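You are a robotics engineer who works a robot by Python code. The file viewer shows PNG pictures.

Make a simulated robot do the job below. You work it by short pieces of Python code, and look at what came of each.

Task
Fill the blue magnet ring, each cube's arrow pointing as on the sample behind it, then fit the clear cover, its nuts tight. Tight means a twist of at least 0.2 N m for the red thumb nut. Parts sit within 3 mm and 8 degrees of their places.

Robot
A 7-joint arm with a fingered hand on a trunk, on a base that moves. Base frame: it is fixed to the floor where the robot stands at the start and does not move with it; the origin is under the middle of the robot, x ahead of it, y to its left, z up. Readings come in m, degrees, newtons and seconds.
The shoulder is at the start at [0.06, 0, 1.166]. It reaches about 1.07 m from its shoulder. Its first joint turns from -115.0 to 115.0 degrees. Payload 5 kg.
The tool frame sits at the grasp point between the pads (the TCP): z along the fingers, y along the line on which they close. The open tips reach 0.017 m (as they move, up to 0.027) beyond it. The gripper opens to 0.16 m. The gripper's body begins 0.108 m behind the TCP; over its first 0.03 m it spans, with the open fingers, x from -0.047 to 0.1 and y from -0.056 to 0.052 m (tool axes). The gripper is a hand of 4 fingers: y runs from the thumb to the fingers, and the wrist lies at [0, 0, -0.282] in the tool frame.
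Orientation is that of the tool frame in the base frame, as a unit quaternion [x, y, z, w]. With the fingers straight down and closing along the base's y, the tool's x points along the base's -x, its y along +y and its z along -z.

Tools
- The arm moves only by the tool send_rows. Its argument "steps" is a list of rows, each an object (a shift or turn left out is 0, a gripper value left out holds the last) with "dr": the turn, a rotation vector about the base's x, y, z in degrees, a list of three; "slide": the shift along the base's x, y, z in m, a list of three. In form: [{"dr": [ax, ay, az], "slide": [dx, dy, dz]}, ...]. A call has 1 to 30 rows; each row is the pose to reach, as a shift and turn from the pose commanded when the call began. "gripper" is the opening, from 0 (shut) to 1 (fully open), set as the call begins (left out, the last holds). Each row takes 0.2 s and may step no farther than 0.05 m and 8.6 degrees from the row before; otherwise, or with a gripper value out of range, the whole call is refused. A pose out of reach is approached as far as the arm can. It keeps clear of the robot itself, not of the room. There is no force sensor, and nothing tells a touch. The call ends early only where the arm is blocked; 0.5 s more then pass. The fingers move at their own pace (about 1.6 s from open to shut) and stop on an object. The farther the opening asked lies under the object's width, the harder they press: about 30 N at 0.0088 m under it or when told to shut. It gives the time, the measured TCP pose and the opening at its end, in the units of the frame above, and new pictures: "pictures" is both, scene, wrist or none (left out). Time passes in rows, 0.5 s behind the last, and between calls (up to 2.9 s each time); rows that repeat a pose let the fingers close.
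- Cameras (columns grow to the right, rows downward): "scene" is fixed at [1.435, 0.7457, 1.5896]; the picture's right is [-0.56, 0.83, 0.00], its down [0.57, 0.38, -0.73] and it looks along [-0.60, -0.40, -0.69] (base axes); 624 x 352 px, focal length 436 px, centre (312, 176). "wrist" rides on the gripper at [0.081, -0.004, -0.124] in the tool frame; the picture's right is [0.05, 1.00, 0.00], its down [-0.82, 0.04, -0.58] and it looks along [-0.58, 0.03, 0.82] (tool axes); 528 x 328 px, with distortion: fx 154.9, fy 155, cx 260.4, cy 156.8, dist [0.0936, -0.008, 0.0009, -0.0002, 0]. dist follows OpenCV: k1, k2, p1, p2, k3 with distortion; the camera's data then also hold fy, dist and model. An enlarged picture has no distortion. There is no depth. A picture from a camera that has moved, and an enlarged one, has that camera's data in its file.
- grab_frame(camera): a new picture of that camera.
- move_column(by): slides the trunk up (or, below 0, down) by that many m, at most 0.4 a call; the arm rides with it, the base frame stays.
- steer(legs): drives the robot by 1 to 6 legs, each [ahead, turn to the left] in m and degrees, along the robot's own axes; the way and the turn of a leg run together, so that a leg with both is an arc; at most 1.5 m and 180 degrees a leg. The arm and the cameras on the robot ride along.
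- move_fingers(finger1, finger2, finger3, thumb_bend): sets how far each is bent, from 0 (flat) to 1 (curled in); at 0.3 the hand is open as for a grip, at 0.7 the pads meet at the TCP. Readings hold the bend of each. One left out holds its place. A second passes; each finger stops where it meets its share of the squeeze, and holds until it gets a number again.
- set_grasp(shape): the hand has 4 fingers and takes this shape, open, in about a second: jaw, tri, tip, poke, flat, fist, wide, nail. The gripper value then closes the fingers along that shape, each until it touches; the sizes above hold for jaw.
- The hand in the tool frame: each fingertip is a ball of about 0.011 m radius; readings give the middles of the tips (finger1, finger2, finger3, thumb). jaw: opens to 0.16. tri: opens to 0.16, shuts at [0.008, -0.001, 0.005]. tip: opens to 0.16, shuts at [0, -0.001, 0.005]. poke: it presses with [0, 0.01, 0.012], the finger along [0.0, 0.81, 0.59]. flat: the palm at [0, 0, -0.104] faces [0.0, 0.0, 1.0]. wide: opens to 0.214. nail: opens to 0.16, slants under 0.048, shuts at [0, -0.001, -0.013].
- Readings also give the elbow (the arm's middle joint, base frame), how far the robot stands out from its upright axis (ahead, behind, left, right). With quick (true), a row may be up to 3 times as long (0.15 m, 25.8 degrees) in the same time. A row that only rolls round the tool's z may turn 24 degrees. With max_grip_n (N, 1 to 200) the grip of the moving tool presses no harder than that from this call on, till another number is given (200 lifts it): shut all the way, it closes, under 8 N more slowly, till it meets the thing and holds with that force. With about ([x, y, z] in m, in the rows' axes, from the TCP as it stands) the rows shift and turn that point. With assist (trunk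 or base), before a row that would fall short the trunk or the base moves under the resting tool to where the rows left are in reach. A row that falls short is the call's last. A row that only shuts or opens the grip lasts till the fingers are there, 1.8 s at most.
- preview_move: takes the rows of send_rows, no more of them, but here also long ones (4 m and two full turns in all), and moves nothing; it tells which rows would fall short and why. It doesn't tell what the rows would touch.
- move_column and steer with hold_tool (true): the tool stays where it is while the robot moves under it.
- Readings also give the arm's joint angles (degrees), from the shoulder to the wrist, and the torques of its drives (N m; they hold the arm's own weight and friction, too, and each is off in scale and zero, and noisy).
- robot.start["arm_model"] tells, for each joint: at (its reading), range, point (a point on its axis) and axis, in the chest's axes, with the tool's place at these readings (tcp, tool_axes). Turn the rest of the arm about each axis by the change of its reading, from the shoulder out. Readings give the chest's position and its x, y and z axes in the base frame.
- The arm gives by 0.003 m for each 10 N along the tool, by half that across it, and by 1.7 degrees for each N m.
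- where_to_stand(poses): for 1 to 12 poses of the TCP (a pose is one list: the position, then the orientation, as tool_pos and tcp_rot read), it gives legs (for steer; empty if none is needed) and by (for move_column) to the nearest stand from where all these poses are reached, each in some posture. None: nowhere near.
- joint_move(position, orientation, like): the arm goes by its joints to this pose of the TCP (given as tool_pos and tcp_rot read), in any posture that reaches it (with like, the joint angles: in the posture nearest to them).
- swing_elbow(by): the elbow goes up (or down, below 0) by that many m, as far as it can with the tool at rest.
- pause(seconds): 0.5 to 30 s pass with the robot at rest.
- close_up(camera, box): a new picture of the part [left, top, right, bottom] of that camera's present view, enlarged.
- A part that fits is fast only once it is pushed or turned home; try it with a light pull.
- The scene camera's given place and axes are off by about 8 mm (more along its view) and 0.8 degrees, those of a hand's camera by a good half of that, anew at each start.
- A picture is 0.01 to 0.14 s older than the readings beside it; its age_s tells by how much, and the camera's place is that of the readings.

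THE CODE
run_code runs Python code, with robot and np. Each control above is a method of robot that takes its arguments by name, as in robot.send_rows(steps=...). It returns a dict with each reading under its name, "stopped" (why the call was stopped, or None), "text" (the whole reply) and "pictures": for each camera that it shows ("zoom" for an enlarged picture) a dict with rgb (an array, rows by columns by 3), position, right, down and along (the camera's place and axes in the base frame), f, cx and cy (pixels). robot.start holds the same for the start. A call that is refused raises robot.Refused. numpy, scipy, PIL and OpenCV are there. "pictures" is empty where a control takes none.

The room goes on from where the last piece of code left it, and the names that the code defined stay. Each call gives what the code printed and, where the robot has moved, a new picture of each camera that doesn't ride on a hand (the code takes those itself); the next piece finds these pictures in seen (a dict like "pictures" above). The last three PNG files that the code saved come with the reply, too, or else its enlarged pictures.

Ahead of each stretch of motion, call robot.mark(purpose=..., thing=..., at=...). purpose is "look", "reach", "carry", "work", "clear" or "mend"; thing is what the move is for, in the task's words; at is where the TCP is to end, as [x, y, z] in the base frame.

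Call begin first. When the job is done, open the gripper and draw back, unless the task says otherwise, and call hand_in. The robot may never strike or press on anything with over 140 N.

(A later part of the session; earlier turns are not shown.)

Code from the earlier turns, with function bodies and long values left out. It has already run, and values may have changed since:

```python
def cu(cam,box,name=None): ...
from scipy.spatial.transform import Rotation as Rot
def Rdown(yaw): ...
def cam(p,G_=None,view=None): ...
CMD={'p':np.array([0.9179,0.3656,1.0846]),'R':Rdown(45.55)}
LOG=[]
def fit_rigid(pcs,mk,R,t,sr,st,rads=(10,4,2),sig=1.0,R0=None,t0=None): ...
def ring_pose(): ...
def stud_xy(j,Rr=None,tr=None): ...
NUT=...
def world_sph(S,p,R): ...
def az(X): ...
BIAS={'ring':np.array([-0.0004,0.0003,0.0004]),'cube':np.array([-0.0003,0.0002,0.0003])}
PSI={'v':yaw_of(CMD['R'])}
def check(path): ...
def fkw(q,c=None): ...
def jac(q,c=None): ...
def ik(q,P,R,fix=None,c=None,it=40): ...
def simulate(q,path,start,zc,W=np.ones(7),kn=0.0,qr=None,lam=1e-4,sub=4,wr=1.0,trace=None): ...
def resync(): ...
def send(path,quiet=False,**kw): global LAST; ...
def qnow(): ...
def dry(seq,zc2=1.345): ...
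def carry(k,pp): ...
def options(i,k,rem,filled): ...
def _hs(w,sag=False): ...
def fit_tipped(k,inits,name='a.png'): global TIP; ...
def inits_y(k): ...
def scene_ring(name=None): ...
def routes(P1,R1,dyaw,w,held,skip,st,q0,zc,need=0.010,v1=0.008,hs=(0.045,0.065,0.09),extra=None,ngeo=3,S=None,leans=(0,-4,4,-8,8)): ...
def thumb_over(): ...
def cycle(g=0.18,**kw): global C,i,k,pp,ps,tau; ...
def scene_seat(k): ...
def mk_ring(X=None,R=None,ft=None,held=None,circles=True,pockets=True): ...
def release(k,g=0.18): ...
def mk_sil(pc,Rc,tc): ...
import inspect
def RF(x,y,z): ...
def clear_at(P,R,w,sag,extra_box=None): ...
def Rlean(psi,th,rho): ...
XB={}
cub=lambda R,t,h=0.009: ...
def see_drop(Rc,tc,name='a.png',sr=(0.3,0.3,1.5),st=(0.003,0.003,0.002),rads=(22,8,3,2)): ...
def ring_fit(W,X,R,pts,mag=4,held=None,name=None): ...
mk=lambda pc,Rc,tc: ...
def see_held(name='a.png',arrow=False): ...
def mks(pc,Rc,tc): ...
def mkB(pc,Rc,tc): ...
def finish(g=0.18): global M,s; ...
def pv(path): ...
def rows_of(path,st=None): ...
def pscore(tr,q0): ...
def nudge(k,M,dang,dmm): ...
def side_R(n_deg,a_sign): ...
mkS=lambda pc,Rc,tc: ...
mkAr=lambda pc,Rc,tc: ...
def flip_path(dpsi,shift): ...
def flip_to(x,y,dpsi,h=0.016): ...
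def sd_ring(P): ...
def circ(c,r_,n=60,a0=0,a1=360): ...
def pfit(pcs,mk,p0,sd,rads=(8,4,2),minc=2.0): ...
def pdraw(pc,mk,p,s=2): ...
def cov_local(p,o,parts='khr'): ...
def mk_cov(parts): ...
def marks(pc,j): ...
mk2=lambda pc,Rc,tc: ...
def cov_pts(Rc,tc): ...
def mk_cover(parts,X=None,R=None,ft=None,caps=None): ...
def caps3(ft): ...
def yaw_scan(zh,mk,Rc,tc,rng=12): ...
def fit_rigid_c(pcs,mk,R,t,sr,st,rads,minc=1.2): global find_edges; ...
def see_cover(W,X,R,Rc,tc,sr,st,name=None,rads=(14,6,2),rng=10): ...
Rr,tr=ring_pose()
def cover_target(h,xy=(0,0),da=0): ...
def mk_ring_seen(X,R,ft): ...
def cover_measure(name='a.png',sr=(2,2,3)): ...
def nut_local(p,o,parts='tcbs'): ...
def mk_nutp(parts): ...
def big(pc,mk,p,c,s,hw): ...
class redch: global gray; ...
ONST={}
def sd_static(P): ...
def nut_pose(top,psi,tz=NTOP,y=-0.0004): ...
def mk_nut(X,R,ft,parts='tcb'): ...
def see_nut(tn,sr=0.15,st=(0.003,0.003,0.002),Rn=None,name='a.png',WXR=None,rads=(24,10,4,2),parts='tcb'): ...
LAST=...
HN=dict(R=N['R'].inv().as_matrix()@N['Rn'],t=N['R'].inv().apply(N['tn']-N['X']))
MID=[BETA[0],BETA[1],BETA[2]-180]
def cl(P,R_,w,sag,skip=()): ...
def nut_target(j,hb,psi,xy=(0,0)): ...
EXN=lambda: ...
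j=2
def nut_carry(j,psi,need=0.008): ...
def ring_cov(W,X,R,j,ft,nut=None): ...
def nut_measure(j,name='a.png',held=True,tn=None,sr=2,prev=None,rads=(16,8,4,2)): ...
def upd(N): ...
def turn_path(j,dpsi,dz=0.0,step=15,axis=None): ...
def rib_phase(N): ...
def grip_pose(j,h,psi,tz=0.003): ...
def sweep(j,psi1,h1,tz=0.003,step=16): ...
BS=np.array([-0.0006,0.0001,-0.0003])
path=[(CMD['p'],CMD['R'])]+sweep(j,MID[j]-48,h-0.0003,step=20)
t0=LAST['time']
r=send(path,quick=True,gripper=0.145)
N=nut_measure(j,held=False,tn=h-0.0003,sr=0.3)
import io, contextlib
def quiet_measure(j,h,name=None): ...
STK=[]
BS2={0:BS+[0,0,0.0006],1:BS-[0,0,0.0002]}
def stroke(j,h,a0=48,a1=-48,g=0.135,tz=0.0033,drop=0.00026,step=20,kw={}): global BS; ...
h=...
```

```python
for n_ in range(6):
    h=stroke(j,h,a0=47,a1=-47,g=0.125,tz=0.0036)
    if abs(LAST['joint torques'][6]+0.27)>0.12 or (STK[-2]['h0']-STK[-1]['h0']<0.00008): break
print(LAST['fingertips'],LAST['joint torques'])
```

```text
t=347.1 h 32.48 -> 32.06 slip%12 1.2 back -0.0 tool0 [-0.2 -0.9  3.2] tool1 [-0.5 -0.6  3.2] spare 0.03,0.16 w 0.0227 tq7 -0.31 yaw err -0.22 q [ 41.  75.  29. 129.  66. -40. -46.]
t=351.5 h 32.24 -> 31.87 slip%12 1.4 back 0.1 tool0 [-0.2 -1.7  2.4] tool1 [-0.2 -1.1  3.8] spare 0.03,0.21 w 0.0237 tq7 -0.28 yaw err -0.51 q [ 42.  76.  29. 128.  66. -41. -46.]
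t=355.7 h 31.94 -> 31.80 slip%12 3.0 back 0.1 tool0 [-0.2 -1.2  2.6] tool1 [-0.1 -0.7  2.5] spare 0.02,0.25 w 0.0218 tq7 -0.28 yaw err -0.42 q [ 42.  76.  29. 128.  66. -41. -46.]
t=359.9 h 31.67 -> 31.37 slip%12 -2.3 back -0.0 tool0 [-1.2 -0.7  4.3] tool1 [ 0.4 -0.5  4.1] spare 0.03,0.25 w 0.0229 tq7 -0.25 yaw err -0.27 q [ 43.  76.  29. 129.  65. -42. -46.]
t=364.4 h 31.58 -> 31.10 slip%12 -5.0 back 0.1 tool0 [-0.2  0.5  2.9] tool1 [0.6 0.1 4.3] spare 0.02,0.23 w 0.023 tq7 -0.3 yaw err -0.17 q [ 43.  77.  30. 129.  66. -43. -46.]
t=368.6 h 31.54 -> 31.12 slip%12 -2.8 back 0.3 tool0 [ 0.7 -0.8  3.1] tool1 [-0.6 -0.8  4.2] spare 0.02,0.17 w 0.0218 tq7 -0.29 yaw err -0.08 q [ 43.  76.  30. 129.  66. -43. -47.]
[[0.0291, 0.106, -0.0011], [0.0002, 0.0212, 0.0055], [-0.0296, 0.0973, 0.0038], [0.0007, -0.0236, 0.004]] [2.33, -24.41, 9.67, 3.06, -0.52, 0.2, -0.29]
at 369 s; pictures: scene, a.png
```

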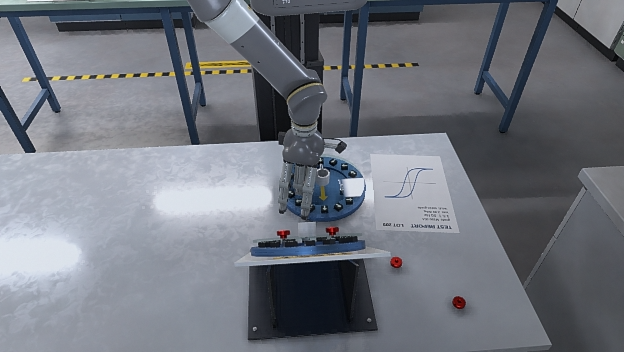

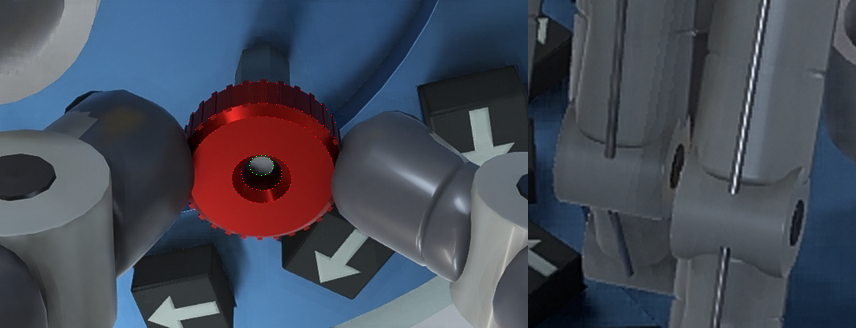

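```python
h=0.03155; BS=(BS2[0]+BS2[1])/2
r=send([(CMD['p'],CMD['R'])]+sweep(j,MID[j]+10,h,0.0029,step=20),quick=True,gripper=0.21); PSI['v']=MID[j]+10
Na=quiet_measure(j,h); print(Na['e'],Na['tt']*1000,Na['ph'],r['joint torques'])
robot.mark(purpose='work',thing='red thumb nut: tighten it',at=[float(v) for v in CMD['p']])
r=send([(CMD['p'],CMD['R'])],gripper=0.0,max_grip_n=200); print(r['fingertips'],r['bend'],r['joint torques'])
Nb=quiet_measure(j,h,'a.png'); print(Nb['e'],Nb['tt']*1000,Nb['ph'],np.degrees((Nb['Rt']*CMD['R'].inv()).as_rotvec()))
```

```text
t=370.7 n=4 at [0.7612 0.2718 0.7906] yaw -13.8 err mm [0.6 0.  0.3] deg [-0.4  -0.41  0.15] w=0.0321 q=[30.7, 71.3, 20.7, 128.6, 56.0, -31.6, -91.2] chest z 1.3462
[ 0.1517  0.0128 31.4738] [-0.2611 -1.7467  2.7653] (2.89, 12.6) [1.8, -25.05, 7.83, 3.55, -0.19, 0.1, -0.25]
t=371.6 n=1 at [0.7612 0.2718 0.7906] yaw -13.8 err mm [0.3 0.  0.3] deg [-0.38 -0.3  -0.19] w=0.0225 q=[30.8, 71.4, 20.7, 128.7, 56.1, -31.7, -91.0] chest z 1.3462
[[0.0295, 0.1191, -0.0101], [0.0002, 0.02, 0.0054], [-0.0304, 0.1246, -0.0139], [0.0003, -0.0248, 0.0045]] [0.05, 0.65, 0.01, 0.64] [2.62, -24.74, 6.98, 3.31, -0.33, 0.13, -0.23]
[ 0.1202  0.0174 31.4237] [-0.5494 -1.6413  2.9203] (2.87, 12.1) [-0.306  -0.4394 -0.155 ]
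at 372 s; pictures: scene, a.png
```

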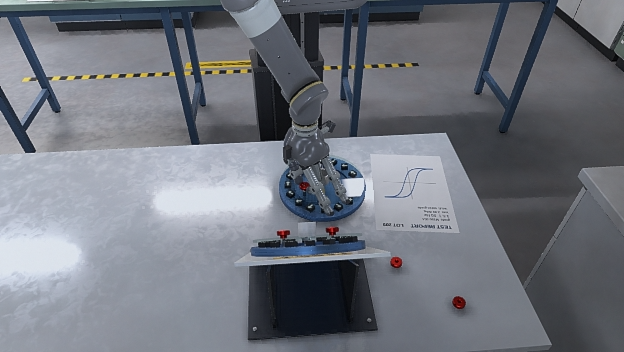

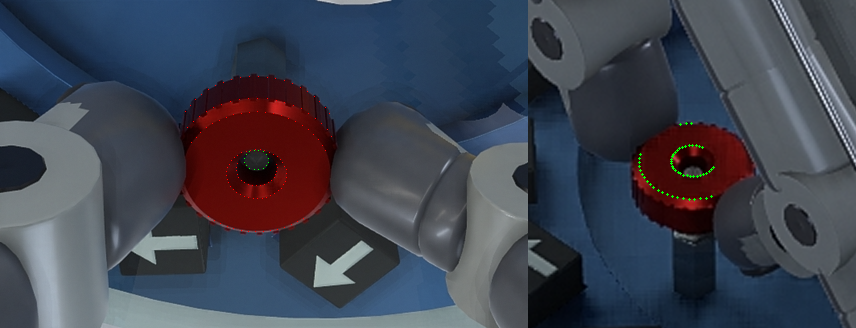

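```python
def twist(j,d,n):
    path=turn_path(j,-d,step=d/n,axis=stud_xy(j)-BS); r=send(path,quiet=True); PSI['v']-=d
    N=quiet_measure(j,0.0315,'a.png')
    print('t',r['time'],'tips',r['fingertips'][1],r['fingertips'][3],'spare',r['bend'][0],'\n  torques',r['joint torques'],'ribs',N['ph'],'h',N['e'].round(2),'tool',(N['tt']*1000).round(2),'ang err',np.degrees((N['Rt']*CMD['R'].inv()).as_rotvec()).round(2),np.degrees((Rot.from_quat(r['tcp_rot'])*CMD['R'].inv()).as_rotvec()).round(2),'ring yaw',np.degrees(Rot.from_matrix(N['ring'][0]@Rr.T).as_rotvec())[2].round(2))
    return N
Nc=twist(j,10,5)
```

```text
t 373.6 tips [0.0002, 0.02, 0.0054] [0.0007, -0.0239, 0.0041] spare 0.18 
  torques [2.58, -25.67, 8.6, 3.34, -0.18, 0.17, 0.0] ribs (0.96, 13.0) h [ 0.12 -0.   31.41] tool [-0.32 -0.98  2.76] ang err [-0.25 -0.1   0.5 ] [-0.25 -0.06  0.39] ring yaw 0.03
at 374 s; pictures: scene, a.png
```

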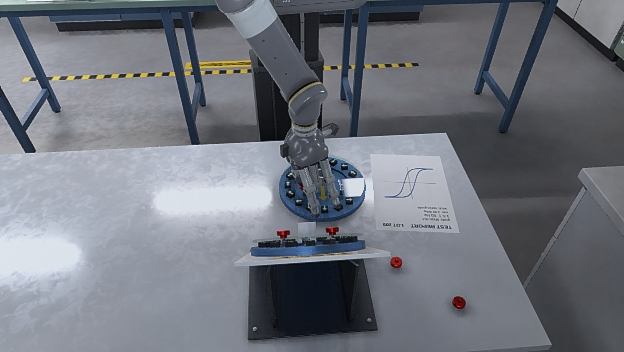

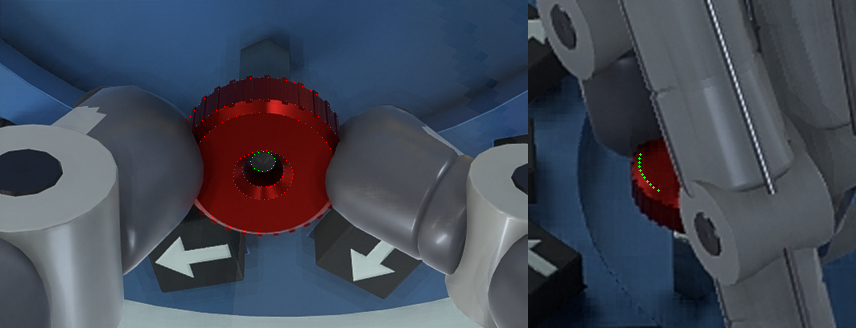

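```python
Nd=twist(j,10,4)
```

```text
t 374.7 tips [0.0002, 0.02, 0.0054] [0.0007, -0.0239, 0.0041] spare 0.18 
  torques [2.92, -26.0, 9.47, 3.72, -0.07, 0.4, 0.0] ribs (5.8, 12.0) h [ 0.15 -0.02 31.35] tool [-0.16 -0.94  2.71] ang err [ 0.08 -0.1   0.53] [ 0.11 -0.03  0.46] ring yaw 0.01
at 375 s; pictures: scene, a.png
```

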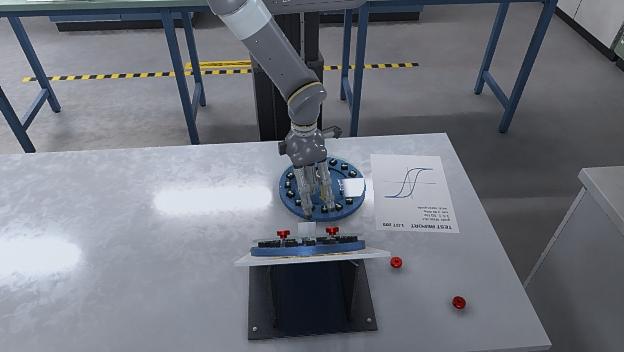

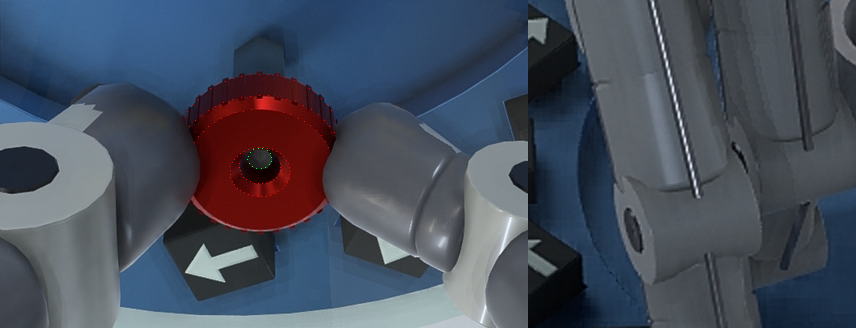

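```python
Ne=twist(j,15,5)
```

```text
t 375.9 tips [0.0002, 0.02, 0.0054] [0.0007, -0.0239, 0.0041] spare 0.18 
  torques [3.05, -26.51, 10.02, 1.76, -0.32, -0.18, -0.01] ribs (-4.23, 12.4) h [ 0.23 -0.16 31.15] tool [-0.95 -0.86  3.35] ang err [-0.07 -0.04  0.95] [0.   0.   0.76] ring yaw -0.27
at 376 s; pictures: scene, a.png
```

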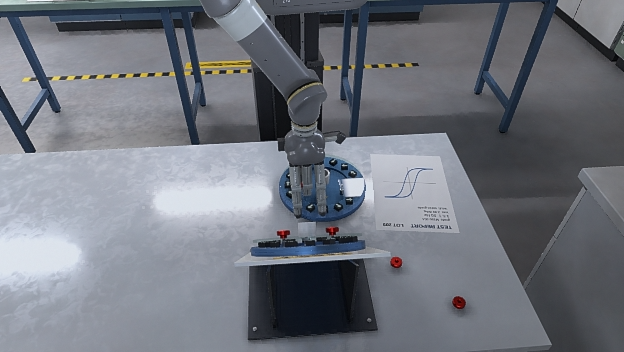

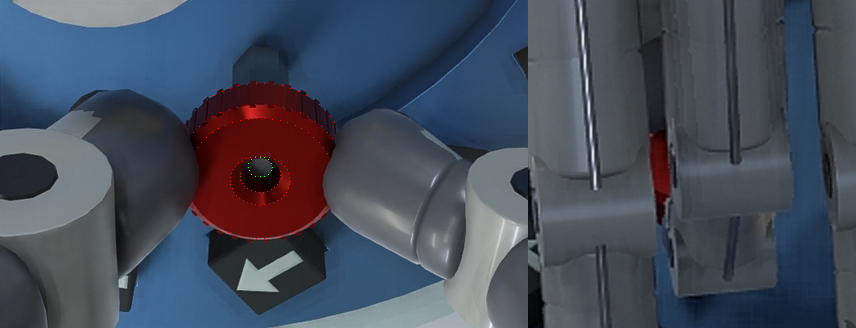

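```python
def ring_now(name=None):
    X=np.array(LAST['tool_pos']); R=Rot.from_quat(LAST['tcp_rot']); zs=[cam(cu('scene',b)) for b in ([270,150,374,208.6],[270,172,374,230.6])]
    Rr_,tr_,inf=fit_rigid(zs,mk_ring(X,R,LAST['fingertips']),*ring_pose(),[0.01,0.01,2],[0.003,0.003,0.00001],rads=(6,3,2)); print('  ring by scene',inf['n'],inf['of'],inf['med'],inf['x'][2:5]); return Rr_,tr_
ring_now()
print([ (x[2]['time'],x[2]['joint torques'][6],x[2]['joint torques'][4]) for x in LOG[-24:]])
```

```text
ring by scene 877 916 0.12 [-0.03 -0.04  0.05]
[(330.0, -0.3, -1.05), (332.1, -0.26, -0.21), (334.2, -0.26, -0.39), (336.6, -0.26, -0.18), (338.5, -0.25, -0.64), (340.6, -0.22, -0.24), (342.7, -0.3, -0.92), (344.8, -0.35, -0.32), (347.1, -0.31, -0.7), (349.2, -0.06, -0.81), (351.5, -0.28, -0.64), (353.6, -0.23, -0.18), (355.7, -0.28, -0.24), (357.8, -0.27, -0.22), (359.9, -0.25, -0.08), (362.2, -0.27, -0.42), (364.4, -0.3, -0.52), (366.5, -0.32, -0.36), (368.6, -0.29, -0.52), (370.7, -0.25, -0.19), (371.6, -0.23, -0.33), (373.6, 0.0, -0.18), (374.7, 0.0, -0.07), (375.9, -0.01, -0.32)]
at 376 s; pictures: 1558_zoom.png, 1559_zoom.png
```

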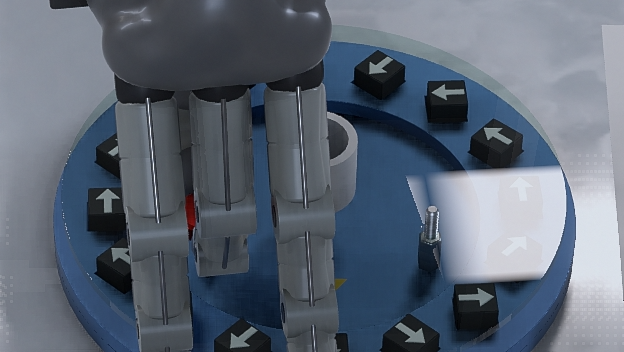

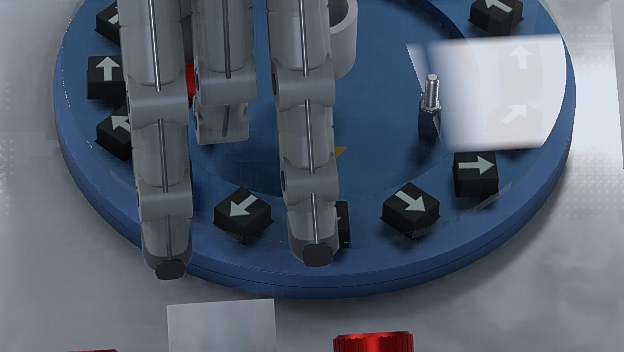

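```python
Nf=twist(j,18,5); print((Nf['err']*1000).round(2))
```

```text
t 377.4 tips [0.0002, 0.02, 0.0054] [0.0, -0.0223, 0.0028] spare 0.18 
  torques [3.34, -26.09, 7.31, 3.19, 0.21, -0.71, -0.2] ribs (-3.67, 19.7) h [ 0.23 -0.26 31.04] tool [-2.34 -0.59  4.67] ang err [0.06 0.14 0.44] [0.13 0.19 0.49] ring yaw 0.03
[-1.42  1.74  0.89]
at 377 s; pictures: scene, a.png
```

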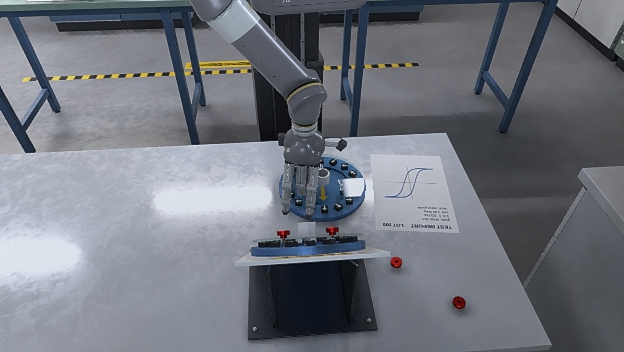

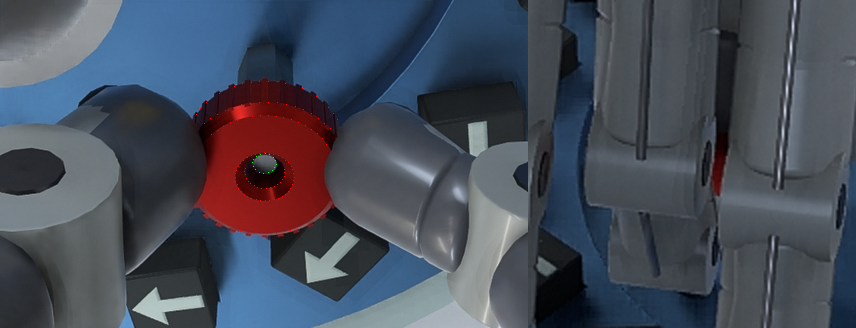

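```python
robot.mark(purpose='clear',thing='tight red thumb nut',at=[float(v) for v in CMD['p']])
r=send([(CMD['p'],CMD['R'])],gripper=0.22,max_grip_n=200); N=quiet_measure(j,0.0315); print(N['e'],N['ph'],r['joint torques'],r['bend'])
ONST[2]=0.0314; zc=LAST['chest position'][2]
n1,n2=NUT[1].copy(),NUT[2].copy()
for idx,nn in ((1,n1),(2,n2)):
    NUT[idx]=None
    for psi in range(-200,121,20):
        P,R_=nut_pose(nn,psi); a=cl(P,R_,0.036,False); a.update(cl(P,R_,0.023,True))
        S=np.r_[_hs(0.036,False),_hs(0.023,True)]; Q,r_=world_sph(S,P,R_); m=min((v-r_).min() for v in sd_static(Q).values())
        print(psi,round(m*1000),end=' | ')
    print(az(nn)); NUT[idx]=nn
for jj,mid in ((1,MID[1]),(1,MID[1]-180),(0,MID[0]),(0,MID[0]+180)):
    print('stud',jj,round(mid),'az',round(az(stud_xy(jj))))
    for d_ in (48,40,30,-20,-25,-30,-35,-40,-48):
        P,R_=nut_pose(stud_xy(jj)+[0,0,0.0314],mid+d_); print('   ',d_,cl(P,R_,0.034,False,('cover',)),cl(P,R_,0.023,True,('cover',)))
```

```text
t=379.6 n=1 at [0.7617 0.2713 0.7906] yaw -66.8 err mm [-0.1 -1.4  0.8] deg [-0.03  0.16  0.23] w=0.0352 q=[42.7, 76.2, 29.5, 128.7, 65.4, -41.8, -50.6] chest z 1.3455
[ 0.1265 -0.1363 31.4737] (-3.19, 18.0) [2.16, -23.93, 9.83, 3.95, -0.31, 0.11, -0.27] [0.02, 0.61, 0.02, 0.61]
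-200 -14 | -180 -18 | -160 -18 | -140 -18 | -120 -18 | -100 -23 | -80 -13 | -60 16 | -40 23 | -20 11 | 0 13 | 20 -4 | 40 -10 | 60 -1 | 80 14 | 100 24 | 120 2 | 59.23636307949368
-200 11 | -180 14 | -160 23 | -140 48 | -120 47 | -100 61 | -80 97 | -60 108 | -40 94 | -20 84 | 0 82 | 20 90 | 40 105 | 60 117 | 80 106 | 100 88 | 120 72 | 64.3018891409754
stud 1 36 az 54
    48 {'knob': 1.8} {'knob': 2.6}
    40 {} {}
    30 {} {}
    -20 {} {}
    -25 {} {}
    -30 {} {}
    -35 {} {'stud0': -1.8}
    -40 {} {'stud0': -9.1}
    -48 {'knob': 2.1} {'stud0': -4.7, 'knob': 2.1}
stud 1 -144 az 54
    48 {'knob': 2.1, 'on2': 4.2} {'stud2': -4.7, 'knob': 2.1, 'on2': -13.8}
    40 {} {'stud2': -9.1, 'on2': -13.8}
    30 {} {'on2': -4.5}
    -20 {} {}
    -25 {} {}
    -30 {} {}
    -35 {} {}
    -40 {} {}
    -48 {'knob': 1.8} {'knob': 2.6}
stud 0 -84 az 58
    48 {'knob': 1.8} {'knob': 2.6}
    40 {} {}
    30 {} {}
    -20 {} {}
    -25 {} {'on2': 4.1}
    -30 {} {'on2': -4.5}
    -35 {} {'stud2': -1.8, 'on2': -13.2}
    -40 {} {'stud2': -9.1, 'on2': -13.8}
    -48 {'knob': 2.1, 'on2': 4.2} {'stud2': -4.7, 'knob': 2.1, 'on2': -13.8}
stud 0 96 az 58
    48 {'knob': 2.1} {'stud1': -4.7, 'knob': 2.1}
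    40 {} {'stud1': -9.1}
    30 {} {}
    -20 {} {}
    -25 {} {}
    -30 {} {}
    -35 {} {}
    -40 {} {}
    -48 {'knob': 1.8} {'knob': 2.6}
at 380 s; pictures: scene, 1574_zoom.png, 1575_zoom.png, 1576_zoom.png
```

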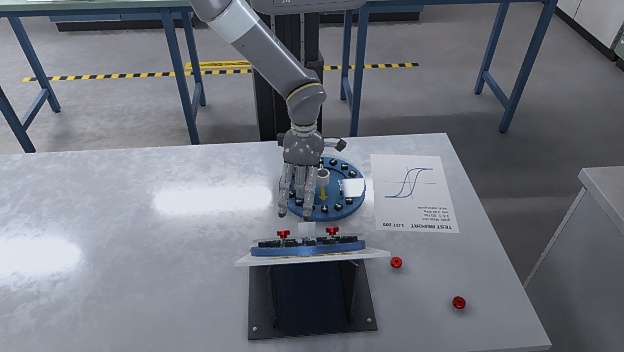

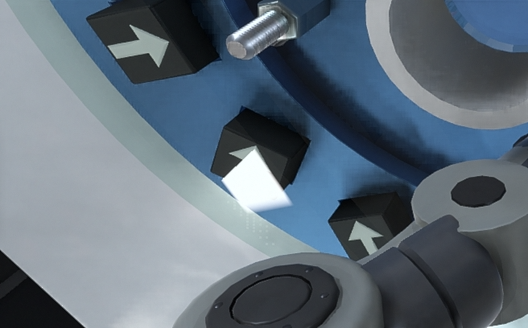

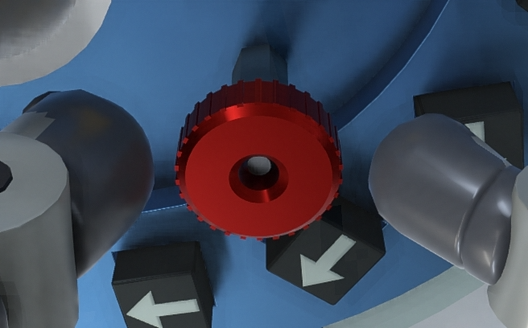

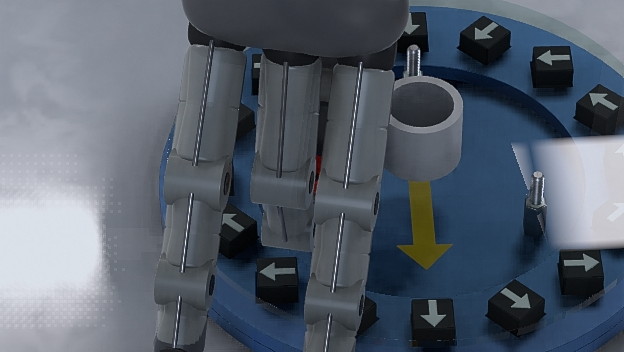

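```python
HN0=dict(R=Rdown(0).inv().as_matrix(),t=np.array([0,-0.001,0.003]))
def dry_nut(idx,ps,jj,mid,a_pl,st,q,psi,zc,a0=47.5,a1=-47.5):
    global BS
    nn=NUT[idx]; NUT[idx]=None; sv=dict(HN); HN.update(HN0)
    try:
        P,R_=nut_pose(nn,ps); oo=routes(P,R_,ps-psi,0.036,False,None,st,q,zc,need=0.008,hs=(0.045,0.06,0.075),ngeo=2); o=oo[0]; print(' pick',len(o['path']),o['q'].round(0),o['d'],o['lean'],o['c'],round(o['bad']))
        P2,R2=nut_target(jj,0.0315,mid+a_pl); oo=routes(P2,R2,mid+a_pl-ps,0.023,True,None,dict(p=P,R=R_),o['q'],zc,need=0.008,extra=EXN(),hs=(0.045,0.06,0.075),ngeo=2); o=oo[0]; print(' carry',len(o['path']),o['q'].round(0),o['d'],o['lean'],o['c'],round(o['bad']))
        q=o['q']; pr=(P2,R2); a=a_pl
        for n_ in range(5):
            b_=a1 if n_%2==0 else a0; path=[nut_pose(stud_xy(jj)+[0,0,0.033],mid+x) for x in np.linspace(a,b_,7)[1:]]; q=simulate(q,path,pr,zc); pr=path[-1]; a=b_
            if n_>2: print('   ',b_,q.round(0))
        return dict(p=pr[0],R=pr[1]),q,mid+a
    finally: NUT[idx]=nn; HN.update(sv)
zc=LAST['chest position'][2]
for ps,mid,apl,a1 in ((-50,MID[1]-180,24,-47.5),(90,MID[1],40,-33)):
    print('nut 2',ps,mid)
    try:
        st,q,psi_=dry_nut(1,ps,1,mid,apl,dict(CMD),qnow(),PSI['v'],zc,a1=a1)
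        sv1=NUT[1]; NUT[1]=None; ONST[1]=0.0314
        q=simulate(q,[(st['p']+[0,0,0.06*t],st['R']) for t in np.linspace(0.2,1,5)],(st['p'],st['R']),zc); print('  trunk down',q.round(0))
        dry_nut(2,70,0,MID[0]+180,24,st,q,psi_,zc-0.06)
    except Exception as e: print('fail',repr(e))
    finally: NUT[1]=n1; ONST.pop(1,None)
```

```text
nut 2 -50 -143.8179853978313
 pick 14 [  16.   91.   44.   78.  115.  -53. -103.] (0.06, (0.82, -0.08), 0, 0.35) 0 (0.0078, 'on2', 0) 0
 carry 15 [ 33.  78.  28. 140.  54. -51.  30.] (0.06, (0.88, -0.03), 0, 0) 0 (0.0125, 'plate', 4) 0
    47.5 [ 27.  78.  23. 138.  49. -47.  13.]
    -47.5 [ 50.  91.  36. 138.  62. -68.  88.]
  trunk down [ 51.  83.  41. 145.  69. -68.  88.]
 pick 38 [  -1.  108.   84.   33.  110.  -86. -233.] (0.045, (0.78, -0.08), 0, 0) 0 (0.0087, 'on1', 0) 85
 carry 15 [  58.  101.   61.  134.   89.  -92. -235.] (0.045, (0.86, -0.08), 0, 0) 0 (0.0137, 'table', 0) 82
    47.5 [  58.  102.   59.  132.   87.  -91. -260.]
    -47.5 [  59.  104.   60.  132.   87.  -94. -165.]
nut 2 90 36.18201460216869
 pick 27 [  18.   92.   46.   78.  113.  -55. -242.] (0.075, (0.84, -0.16), 0, 0.35) -8 (0.0082, 'on2', 0) 82
 carry 14 [  39.   81.   31.  140.   58.  -57. -171.] (0.06, (0.8, -0.13), 0, 0) 0 (0.012, 'knob', 11) 81
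    47.5 [  37.   83.   29.  138.   56.  -55. -177.]
    -33 [  55.   94.   38.  138.   64.  -73. -110.]
  trunk down [  56.   87.   43.  145.   71.  -74. -109.]
 pick 17 [  -2.  105.   76.   33.  117.  -83. -234.] (0.045, (0.78, -0.08), 0, 0) 8 (0.0087, 'on1', 0) 83
 carry 15 [  53.   93.   57.  134.   87.  -82. -235.] (0.045, (0.86, -0.08), 0, 0) 0 (0.0137, 'table', 0) 78
    47.5 [  53.   94.   55.  132.   85.  -80. -259.]
    -47.5 [  54.   97.   57.  132.   86.  -84. -164.]
at 380 s; pictures: none, as the robot has not moved
```

```python
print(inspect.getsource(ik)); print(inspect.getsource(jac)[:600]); print(LAST['elbow'])
qq=qnow()
for q3 in (20,10,0,-5):
    res=ik(qq,CMD['p'],CMD['R'],fix={2:q3}); print(res)
```

```text
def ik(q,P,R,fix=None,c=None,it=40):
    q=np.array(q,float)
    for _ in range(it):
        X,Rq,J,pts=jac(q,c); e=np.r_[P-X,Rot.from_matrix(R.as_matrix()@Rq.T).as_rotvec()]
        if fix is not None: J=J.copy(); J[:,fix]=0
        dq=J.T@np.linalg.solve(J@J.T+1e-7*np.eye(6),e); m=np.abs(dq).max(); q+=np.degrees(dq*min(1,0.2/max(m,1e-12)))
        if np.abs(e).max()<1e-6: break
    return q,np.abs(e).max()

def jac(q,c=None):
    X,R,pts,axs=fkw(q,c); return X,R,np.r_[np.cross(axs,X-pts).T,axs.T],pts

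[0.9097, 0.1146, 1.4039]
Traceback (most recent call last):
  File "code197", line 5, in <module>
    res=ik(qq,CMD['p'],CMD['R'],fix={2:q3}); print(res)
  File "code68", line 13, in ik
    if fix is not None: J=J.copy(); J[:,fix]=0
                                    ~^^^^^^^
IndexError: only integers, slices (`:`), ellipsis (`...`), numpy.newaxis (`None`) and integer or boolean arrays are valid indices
at 380 s; pictures: none, as the robot has not moved
```

```python
qq=qnow(); QS={}
for q3 in (25,20,15,10,5,0,-5):
    qq[2]=q3; qq,e=ik(qq,CMD['p'],CMD['R'],fix=2); QS[q3]=qq.copy(); print(qq.round(0),fkw(qq)[2][3].round(3))
for q3 in (0,5):
  for ps,mid,apl,a1 in ((-50,MID[1]-180,24,-47.5),(90,MID[1],40,-33)):
    print('q3',q3,'nut 2',ps,mid)
    try:
        st,q,psi_=dry_nut(1,ps,1,mid,apl,dict(CMD),QS[q3],PSI['v'],zc,a1=a1)
        sv1=NUT[1]; NUT[1]=None; ONST[1]=0.0314
        q=simulate(q,[(st['p']+[0,0,0.06*t],st['R']) for t in np.linspace(0.2,1,5)],(st['p'],st['R']),zc); print('  trunk down',q.round(0))
        dry_nut(2,70,0,MID[0]+180,24,st,q,psi_,zc-0.06)
    except Exception as e: print('fail',repr(e))
    finally: NUT[1]=n1; ONST.pop(1,None)
```

```text
[ 37.  73.  25. 129.  61. -36. -45.] [0.901 0.151 1.422]
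[ 30.  71.  20. 129.  55. -30. -38.] [0.888 0.188 1.437]
[ 24.  69.  15. 129.  47. -25. -28.] [0.873 0.223 1.448]
[ 18.  68.  10. 129.  36. -21. -16.] [0.855 0.255 1.456]
[ 12.  67.   5. 129.  21. -19.   1.] [0.835 0.285 1.46 ]
[  6.  67.   0. 129.   4. -18.  21.] [0.813 0.314 1.462]
[ -0.  67.  -5. 129. -12. -19.  42.] [0.789 0.34  1.46 ]
q3 0 nut 2 -50 -143.8179853978313
 pick 14 [-15.  78.  -2.  78.  -2.  27.   9.] (0.06, (0.82, -0.08), 0, 0.35) 0 (0.0078, 'on2', 0) 0
 carry 15 [  7.  69.  11. 140.  29. -35.  63.] (0.06, (0.88, -0.03), 0, 0) 0 (0.0125, 'plate', 4) 0
    47.5 [  1.  71.   7. 138.  21. -34.  50.]
    -47.5 [ 28.  78.  24. 138.  50. -48. 107.]
  trunk down [ 28.  68.  27. 145.  55. -45. 105.]
 pick 38 [ -15.   92.   13.   33.  -34.   65. -108.] (0.045, (0.84, -0.02), 0, 0) 4 (0.0087, 'on1', 0) 4
 carry 15 [ -22.   54.   -9.  134.  -40.  -12. -103.] (0.045, None, 0, 0) 0 (0.0136, 'table', 0) 0
    47.5 [ -27.   58.  -14.  132.  -48.  -17. -113.]
    -47.5 [-14.  56.  -1. 132.  -5. -10. -70.]
q3 0 nut 2 90 36.18201460216869
 pick 27 [  1.  81.  21.  78. -54.  34. -99.] (0.06, (0.8, -0.16), 0, 0.35) -8 (0.0082, 'on2', 0) 0
 carry 14 [-32.  71. -16. 140. -19. -39. -59.] (0.06, None, 0, 0) 0 (0.0117, 'plate', 2) 0
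    47.5 [-35.  74. -17. 138. -20. -41. -63.]
    -33 [-10.  70.  -1. 138.   6. -33. -27.]
  trunk down [-10.  59.  -1. 145.   4. -28. -28.]
 pick 17 [ -15.   92.   14.   33.  -35.   65. -108.] (0.045, (0.78, -0.08), 0, 0) 0 (0.0087, 'on1', 0) 4
 carry 15 [ -22.   54.   -9.  134.  -41.  -12. -102.] (0.045, None, 0, 0) 0 (0.0136, 'table', 0) 0
    47.5 [ -27.   58.  -14.  132.  -48.  -17. -112.]
    -47.5 [-14.  56.  -1. 132.  -6. -10. -69.]
q3 5 nut 2 -50 -143.8179853978313
 pick 14 [-21.  79. -10.  78.  17.  29.  -5.] (0.06, (0.82, -0.08), 0, 0.35) 0 (0.0078, 'on2', 0) 0
 carry 15 [ 17.  71.  17. 140.  40. -39.  49.] (0.06, (0.88, -0.03), 0, 0) 0 (0.0125, 'plate', 4) 0
    47.5 [ 11.  72.  13. 138.  33. -37.  34.]
    -47.5 [ 37.  83.  29. 138.  56. -55.  98.]
  trunk down [ 38.  73.  34. 145.  62. -54.  97.]
 pick 38 [  -2.  105.   74.   33.  118.  -82. -235.] (0.045, (0.78, -0.08), 0, 0) 0 (0.0087, 'on1', 0) 83
 carry 15 [  52.   91.   56.  134.   87.  -79. -235.] (0.045, (0.86, -0.08), 0, 0) 0 (0.0137, 'table', 0) 78
    47.5 [  51.   92.   55.  132.   85.  -78. -259.]
    -47.5 [  53.   95.   56.  132.   86.  -82. -164.]
q3 5 nut 2 90 36.18201460216869
 pick 27 [  -1.   80.   18.   78.  -49.   33. -101.] (0.06, (0.8, -0.16), 0, 0.35) 0 (0.0082, 'on2', 0) 0
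 carry 14 [-29.  70. -14. 140. -16. -37. -65.] (0.06, None, 0, 0) 0 (0.0117, 'plate', 2) 0
    47.5 [-31.  73. -15. 138. -17. -39. -68.]
    -33 [ -8.  70.   0. 138.   9. -32. -32.]
  trunk down [ -8.  59.   0. 145.   8. -28. -33.]
 pick 17 [ -16.   92.   11.   33.  -31.   65. -109.] (0.045, (0.78, -0.08), 0, 0) 0 (0.0087, 'on1', 0) 4
 carry 15 [ -20.   54.   -7.  134.  -36.  -11. -107.] (0.045, None, 0, 0) 0 (0.0136, 'table', 0) 0
    47.5 [ -25.   57.  -12.  132.  -45.  -15. -118.]
    -47.5 [-13.  56.  -1. 132.  -1. -10. -74.]
at 380 s; pictures: none, as the robot has not moved
```

```python
robot.mark(purpose='reach',thing='second red thumb nut (elbow back up so that the wrist has room)',at=[float(v) for v in n1+[0,0,0.003]])
LAST=robot.swing_elbow(by=0.056); print(LAST['text'])
print(np.array(LAST['tool_pos'])-CMD['p'],np.degrees((Rot.from_quat(LAST['tcp_rot'])*CMD['R'].inv()).as_rotvec()))
pres=resync(); print((pres-CMD['p'])*1000)
```

```text
time: 381.2
tool_pos: [0.7617, 0.2697, 0.7917]
tcp_rot: [0.549, 0.836, -0.001, -0.001]
width: 0.0352
shape: tip
bend: [0.02, 0.61, 0.02, 0.61]
fingertips: [[0.0299, 0.1223, -0.0135], [-0.0002, 0.0284, 0.0065], [-0.0307, 0.1252, -0.0148], [-0.0001, -0.0298, 0.0042]]
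joint angles: [19.3, 67.9, 11.0, 128.7, 38.4, -22.0, -18.8]
joint torques: [2.28, -24.84, 4.33, 2.35, -0.14, 0.03, -0.3]
elbow: [0.8575, 0.2467, 1.4595]
trunk travel left (down, up): [-0.955, 0.035]
robot x, y, heading: [0.4877, 0.0307, 45.3]
stands out: [0.506, 0.302, 0.345, 0.345]
chest position: [0.485, 0.0326, 1.3465]
chest axes: [[0.7003, 0.7138, 0.0], [-0.7138, 0.7003, 0.0002], [0.0001, -0.0002, 1.0]]
[-0.     -0.0016  0.0011] [-0.0326  0.1587  0.2323]
[[0.7622 0.2711 0.7897]
 [0.761  0.2708 0.7912]
 [0.7611 0.2713 0.7905]
 [0.7612 0.2709 0.7911]]
[-0.3775 -0.2836  0.033 ]
at 381 s; pictures: scene
```

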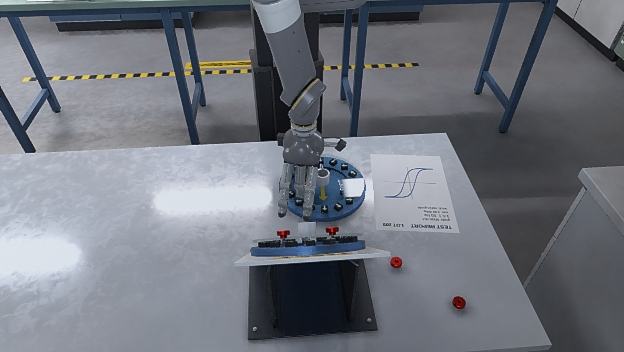

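```python
zc=LAST['chest position'][2]
for ps,mid,apl,a1 in ((90,MID[1],40,-33),(-50,MID[1],40,-33)):
    print('nut 2',ps,mid)
    try:
        st,q,psi_=dry_nut(1,ps,1,mid,apl,dict(CMD),qnow(),PSI['v'],zc,a1=a1)
        NUT[1]=None; ONST[1]=0.0314
        q=simulate(q,[(st['p']+[0,0,0.06*t],st['R']) for t in np.linspace(0.2,1,5)],(st['p'],st['R']),zc); print('  trunk down',q.round(0))
        dry_nut(2,70,0,MID[0]+180,24,st,q,psi_,zc-0.06)
    except Exception as e: print('fail',repr(e))
    finally: NUT[1]=n1; ONST.pop(1,None)
NUT[1]=None
for ps in (84,90,96,102):
    P,R_=nut_pose(n1,ps); S=np.r_[_hs(0.036,False),_hs(0.023,True)]; Q,r_=world_sph(S,P,R_); print(ps,{k_:round(float((v-r_).min())*1000) for k_,v in sd_static(Q).items() if (v-r_).min()<0.04})
NUT[1]=n1
```

```text
nut 2 90 36.18201460216869
 pick 27 [  -7.   79.   10.   78.  -31.   29. -112.] (0.06, (0.8, -0.16), 0, 0.35) 0 (0.0082, 'on2', 0) 0
 carry 14 [-19.  69.  -7. 140.  -5. -33. -84.] (0.06, None, 0, 0) 0 (0.0117, 'plate', 2) 0
    47.5 [-21.  71.  -8. 138.  -7. -35. -87.]
    -33 [  2.  71.   7. 138.  22. -34. -50.]
  trunk down [  1.  60.   7. 145.  23. -29. -51.]
 pick 17 [ -19.   92.   -2.   33.  -15.   64. -114.] (0.045, (0.78, -0.08), 0, 0) 0 (0.0087, 'on1', 0) 4
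 carry 15 [ -16.   54.   -4.  133.  -19.   -9. -127.] (0.045, None, 0, 0) 0 (0.0136, 'table', 0) 0
    47.5 [ -19.   57.   -6.  132.  -29.  -12. -138.]
    -47.5 [-10.  56.   2. 132.  16. -10. -93.]
nut 2 -50 36.18201460216869
 pick 14 [-28.  81. -20.  78.  36.  34. -19.] (0.06, (0.88, -0.03), 0, 0) 0 (0.0081, 'on2', 0) 0
 carry 20 [-17.  68.  -5. 140.  -3. -33. -88.] (0.06, None, 0, 0) 0 (0.0124, 'knob', 17) 0
    47.5 [-19.  71.  -7. 138.  -5. -34. -91.]
    -33 [  4.  71.   8. 138.  25. -34. -54.]
  trunk down [  3.  60.   9. 145.  26. -30. -55.]
 pick 17 [ -20.   92.   -5.   33.  -12.   64. -115.] (0.045, (0.78, -0.08), 0, 0) 0 (0.0087, 'on1', 0) 4
 carry 15 [ -15.   54.   -3.  133.  -15.   -9. -132.] (0.045, None, 0, 0) 0 (0.0136, 'table', 0) 0
    47.5 [ -18.   57.   -5.  132.  -25.  -11. -142.]
    -47.5 [ -9.  56.   3. 132.  20. -10. -98.]
84 {'plate': 17, 'sring': 32, 'sbase': 31}
90 {'plate': 21, 'sring': 32, 'sbase': 33}
96 {'plate': 26, 'sring': 28, 'sbase': 36}
102 {'plate': 31, 'sring': 22, 'sbase': 40}
at 381 s; pictures: none, as the robot has not moved
```

```python
ps=-48; P,R_=nut_pose(n1,ps,tz=0.0035); P=P-np.array([-0.0005,0,0.0]); NUT[1]=None
XB.clear(); _sd1=sd_static
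oo=routes(P,R_,ps-PSI['v'],0.036,False,None,dict(CMD),qnow(),zc,need=0.008,hs=(0.05,0.06,0.075),v1=0.005); o=oo[0]; print(len(o['path']),o['q'].round(0),o['d'],o['lean'],o['c'],o['bad']); assert o['bad']<3
print(((np.array([p for p,_ in o['path']])-tr)@Rr*1000).round(0).tolist()); check(o['path'])
robot.mark(purpose='reach',thing='second red thumb nut',at=[float(v) for v in P])
r=send(o['path']); PSI['v']=ps; print(r['fingertips'])
N=see_nut(n1,parts='tcbse')
```

```text
15 [-28.  81. -20.  78.  36.  34. -21.] (0.06, (0.82, -0.08), 0, 0) 0 (0.0073, 'on2', 0) 0
[[30.0, -51.0, 54.0], [33.0, -41.0, 78.0], [42.0, -5.0, 84.0], [53.0, 36.0, 83.0], [65.0, 76.0, 82.0], [90.0, 110.0, 82.0], [125.0, 132.0, 81.0], [165.0, 143.0, 81.0], [203.0, 149.0, 80.0], [236.0, 154.0, 78.0], [259.0, 157.0, 64.0], [261.0, 157.0, 41.0], [261.0, 157.0, 24.0], [261.0, 157.0, 11.0], [261.0, 157.0, 4.0]]
t=384.6 n=15 at [0.8251 0.575  0.7595] yaw -48.0 err mm [-0.5 -1.1 -0.2] deg [-0.42  0.19 -0.01] w=0.0352 q=[-28.0, 81.2, -20.3, 77.6, 35.2, 34.3, -20.6] chest z 1.3479
[[0.0299, 0.1223, -0.0135], [-0.0002, 0.0284, 0.0065], [-0.0307, 0.1252, -0.0148], [-0.0001, -0.0298, 0.0042]]
  true-cmd mm [-2.16  0.04 -0.12] deg [-0.41  0.07  0.02]
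  nut in tool [1.02 0.78 2.65] tilt [-0.01  0.02] 115 155 0.13 [-1.47  1.57  0.72] [0.14 0.14 0.   0.14 0.14 0.3 ]
at 385 s; pictures: scene, a.png
```

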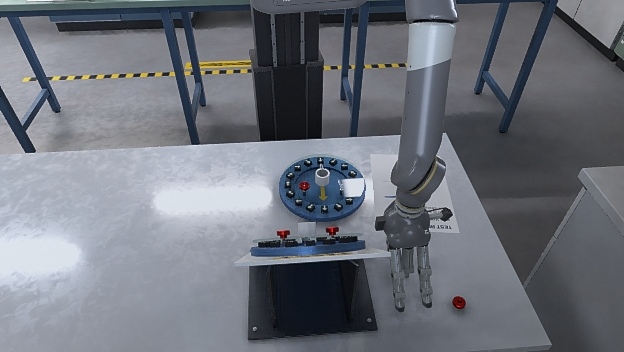

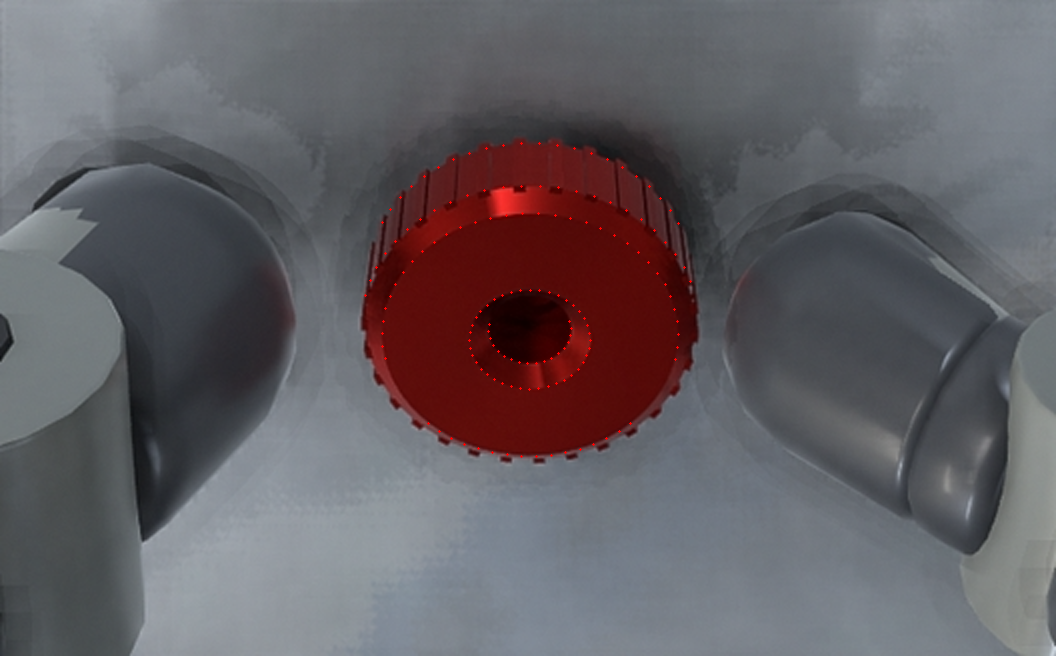

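```python
r=send([(CMD['p'],CMD['R'])],gripper=0.0,max_grip_n=7); print(r['fingertips'],r['bend'])
N=see_nut(N['tn'],sr=3,st=(0.003,0.003,0.001),parts='tcbse')
HN=dict(R=N['R'].inv().as_matrix()@N['Rn'],t=N['R'].inv().apply(N['tn']-N['X']))
j=1; psi=MID[1]+46; P,R_=nut_pose(stud_xy(j)+[0,0,0.0356],psi,tz=0.001); print(cl(P,R_,0.023,True,('cover',)))
o=nut_carry(j,psi); print(((np.array([p for p,_ in o['path']])-tr)@Rr*1000).round(0).tolist())
```

```text
t=385.9 n=1 at [0.8251 0.575  0.7595] yaw -48.0 err mm [-0.5 -1.6 -0.2] deg [-0.42  0.19 -0.01] w=0.0224 q=[-28.0, 81.2, -20.2, 77.7, 35.2, 34.2, -20.6] chest z 1.3478
[[0.0302, 0.1126, -0.0047], [0.0003, 0.0214, 0.0058], [-0.0297, 0.1145, -0.0069], [0.0005, -0.0242, 0.0029]] [0.11, 0.65, 0.1, 0.64]
  true-cmd mm [-2.18 -0.44 -0.04] deg [-0.39  0.07  0.01]
  nut in tool [ 1.37 -0.66  2.73] tilt [-0.31  1.37] 99 141 0.23 [-1.34 -1.18 -0.  ] [0.6  0.51 0.   0.21 0.22 0.46]
{'knob': 4.5}
  route 21 [-17.  68.  -6. 139.  -5. -30. -93.] (0.07, None, 0, 0) 0 (0.0141, 'knob', 19) 0
[[261.0, 157.0, 24.0], [261.0, 157.0, 54.0], [258.0, 156.0, 83.0], [237.0, 146.0, 93.0], [216.0, 135.0, 94.0], [196.0, 125.0, 93.0], [177.0, 116.0, 93.0], [158.0, 107.0, 93.0], [140.0, 98.0, 92.0], [122.0, 89.0, 92.0], [104.0, 80.0, 92.0], [85.0, 71.0, 91.0], [66.0, 61.0, 91.0], [47.0, 52.0, 91.0], [27.0, 42.0, 91.0], [5.0, 31.0, 90.0], [-19.0, 19.0, 90.0], [-42.0, 8.0, 86.0], [-56.0, 1.0, 73.0], [-57.0, 1.0, 59.0], [-57.0, 1.0, 50.0]]
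at 386 s; pictures: scene, a.png
```

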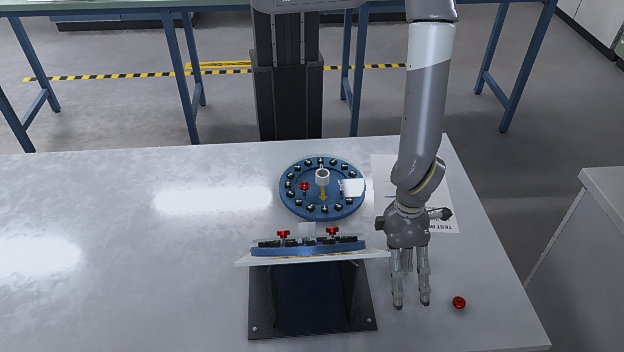

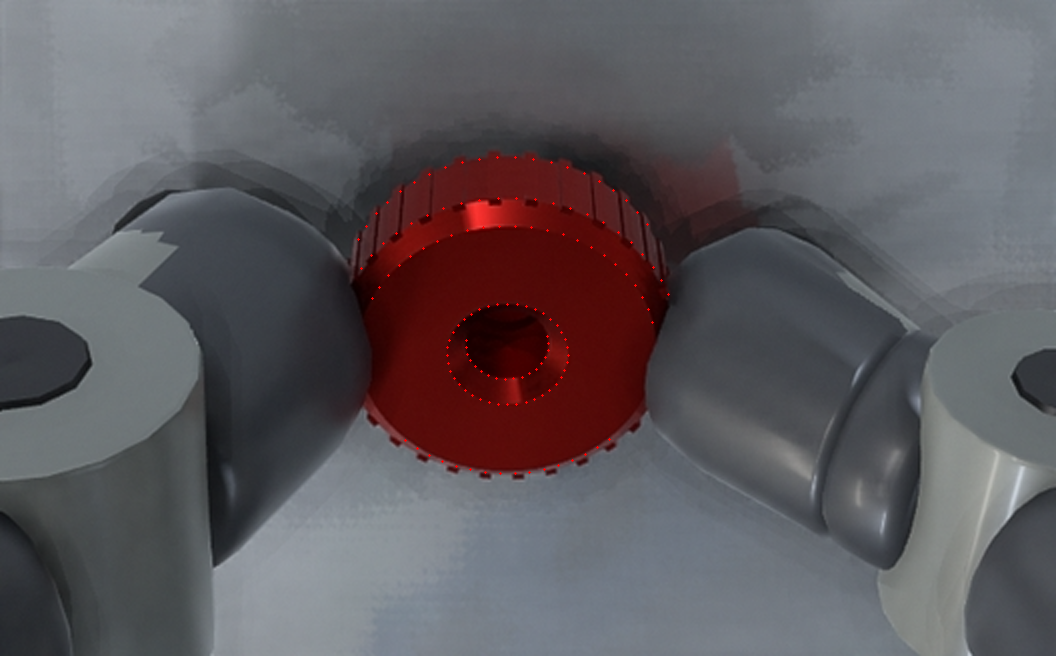

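```python
assert o['bad']<1; check(o['path']); robot.mark(purpose='carry',thing='second red thumb nut onto its stud',at=[float(v) for v in o['path'][-1][0]-[0,0,0.012]])
r=send(o['path']); PSI['v']=psi; print(r['fingertips'],r['bend'],r['joint torques']); assert r['width']>0.018
N=nut_measure(j)
```

```text
t=390.5 n=21 at [0.6614 0.2614 0.8058] yaw 82.2 err mm [-1.3  0.4  0. ] deg [ 0.12 -0.45 -0.21] w=0.0217 q=[-17.6, 68.0, -6.0, 139.2, -3.9, -31.1, -92.7] chest z 1.3463
[[0.0295, 0.1055, -0.0009], [0.0003, 0.0214, 0.0058], [-0.0295, 0.095, 0.0048], [0.0005, -0.0242, 0.0029]] [0.16, 0.65, 0.27, 0.64] [2.09, -23.56, 0.01, 5.29, -0.19, 0.25, -0.24]
  true-cmd mm [-0.33 -0.06 -0.44] deg [ 0.1  -0.33 -0.11]
  ring [np.int64(9), np.int64(11), np.int64(7), np.int64(13)] 695 710 0.22 [-0.11 -0.07 -0.05  1.62 -0.18 -0.44] [0.03 0.05 0.04 0.11]
  nut top vs stud [-0.81 -0.21 47.25] (wrist only [-0.81 -0.32 47.43] ) bottom [-0.8  -0.3  31.45] tilt [-0.   0.3] 147 212 0.19 | in tool [ 1.36 -0.8   2.78] | track err [-1.85 -0.02 -0.01] [ 0.21 -0.25 -0.06]
at 391 s; pictures: scene, a.png
```

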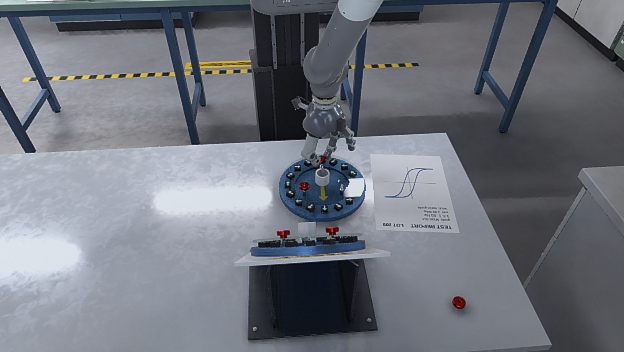

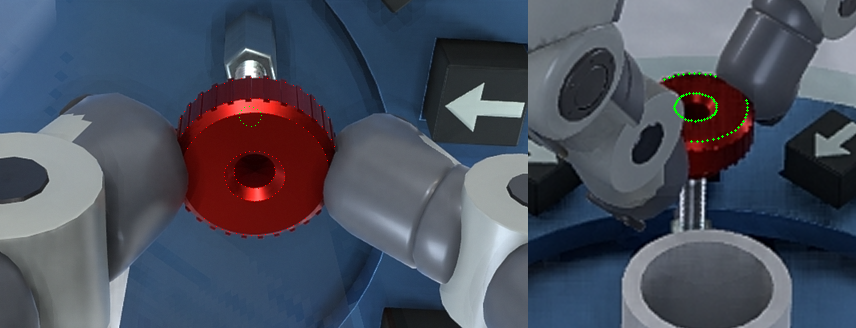

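```python
def nut_down(j,N,psi):
    upd(N); b=0.3*BIAS['ring']+0.7*N['err']; path=[]
    for h in (0.029,0.0265,0.0235,0.0208,0.0188):
        P,R_=nut_target(j,h,psi); path.append((P-b,R_))
    r=send(path); print(r['fingertips'],r['joint torques']); return nut_measure(j)
N=nut_down(j,N,psi); print(rib_phase(N))
```

```text
t=391.9 n=5 at [0.6619 0.2616 0.7931] yaw 82.2 err mm [-0.3 -0.3  1.3] deg [ 0.08 -0.08 -0.21] w=0.0217 q=[-17.4, 70.1, -6.0, 137.8, -3.6, -32.4, -92.4] chest z 1.3463
[[0.0295, 0.1055, -0.0009], [0.0003, 0.0214, 0.0058], [-0.0295, 0.095, 0.0048], [-0.0002, -0.0226, 0.0041]] [2.39, -22.78, 0.3, 5.37, -0.23, 0.08, -0.22]
  true-cmd mm [-0.24  0.3   0.71] deg [ 0.06 -0.18 -0.18]
  ring [np.int64(9), np.int64(11), np.int64(13), np.int64(5)] 832 845 0.23 [-0.   -0.09 -0.1   1.04  0.08 -0.15] [0.03 0.05 0.04 0.06]
  nut top vs stud [-0.03  0.02 35.63] (wrist only [-0.03  0.08 35.56] ) bottom [-0.04  0.1  19.84] tilt [ 0.  -0.3] 145 204 0.22 | in tool [ 1.48 -0.39  2.68] | track err [-1.17  0.14  0.93] [ 0.06 -0.09 -0.08]
{28: (4.93, 2.6), 30: (-0.24, 0.9), 32: (-0.7, 1.5)}
at 392 s; pictures: scene, a.png
```

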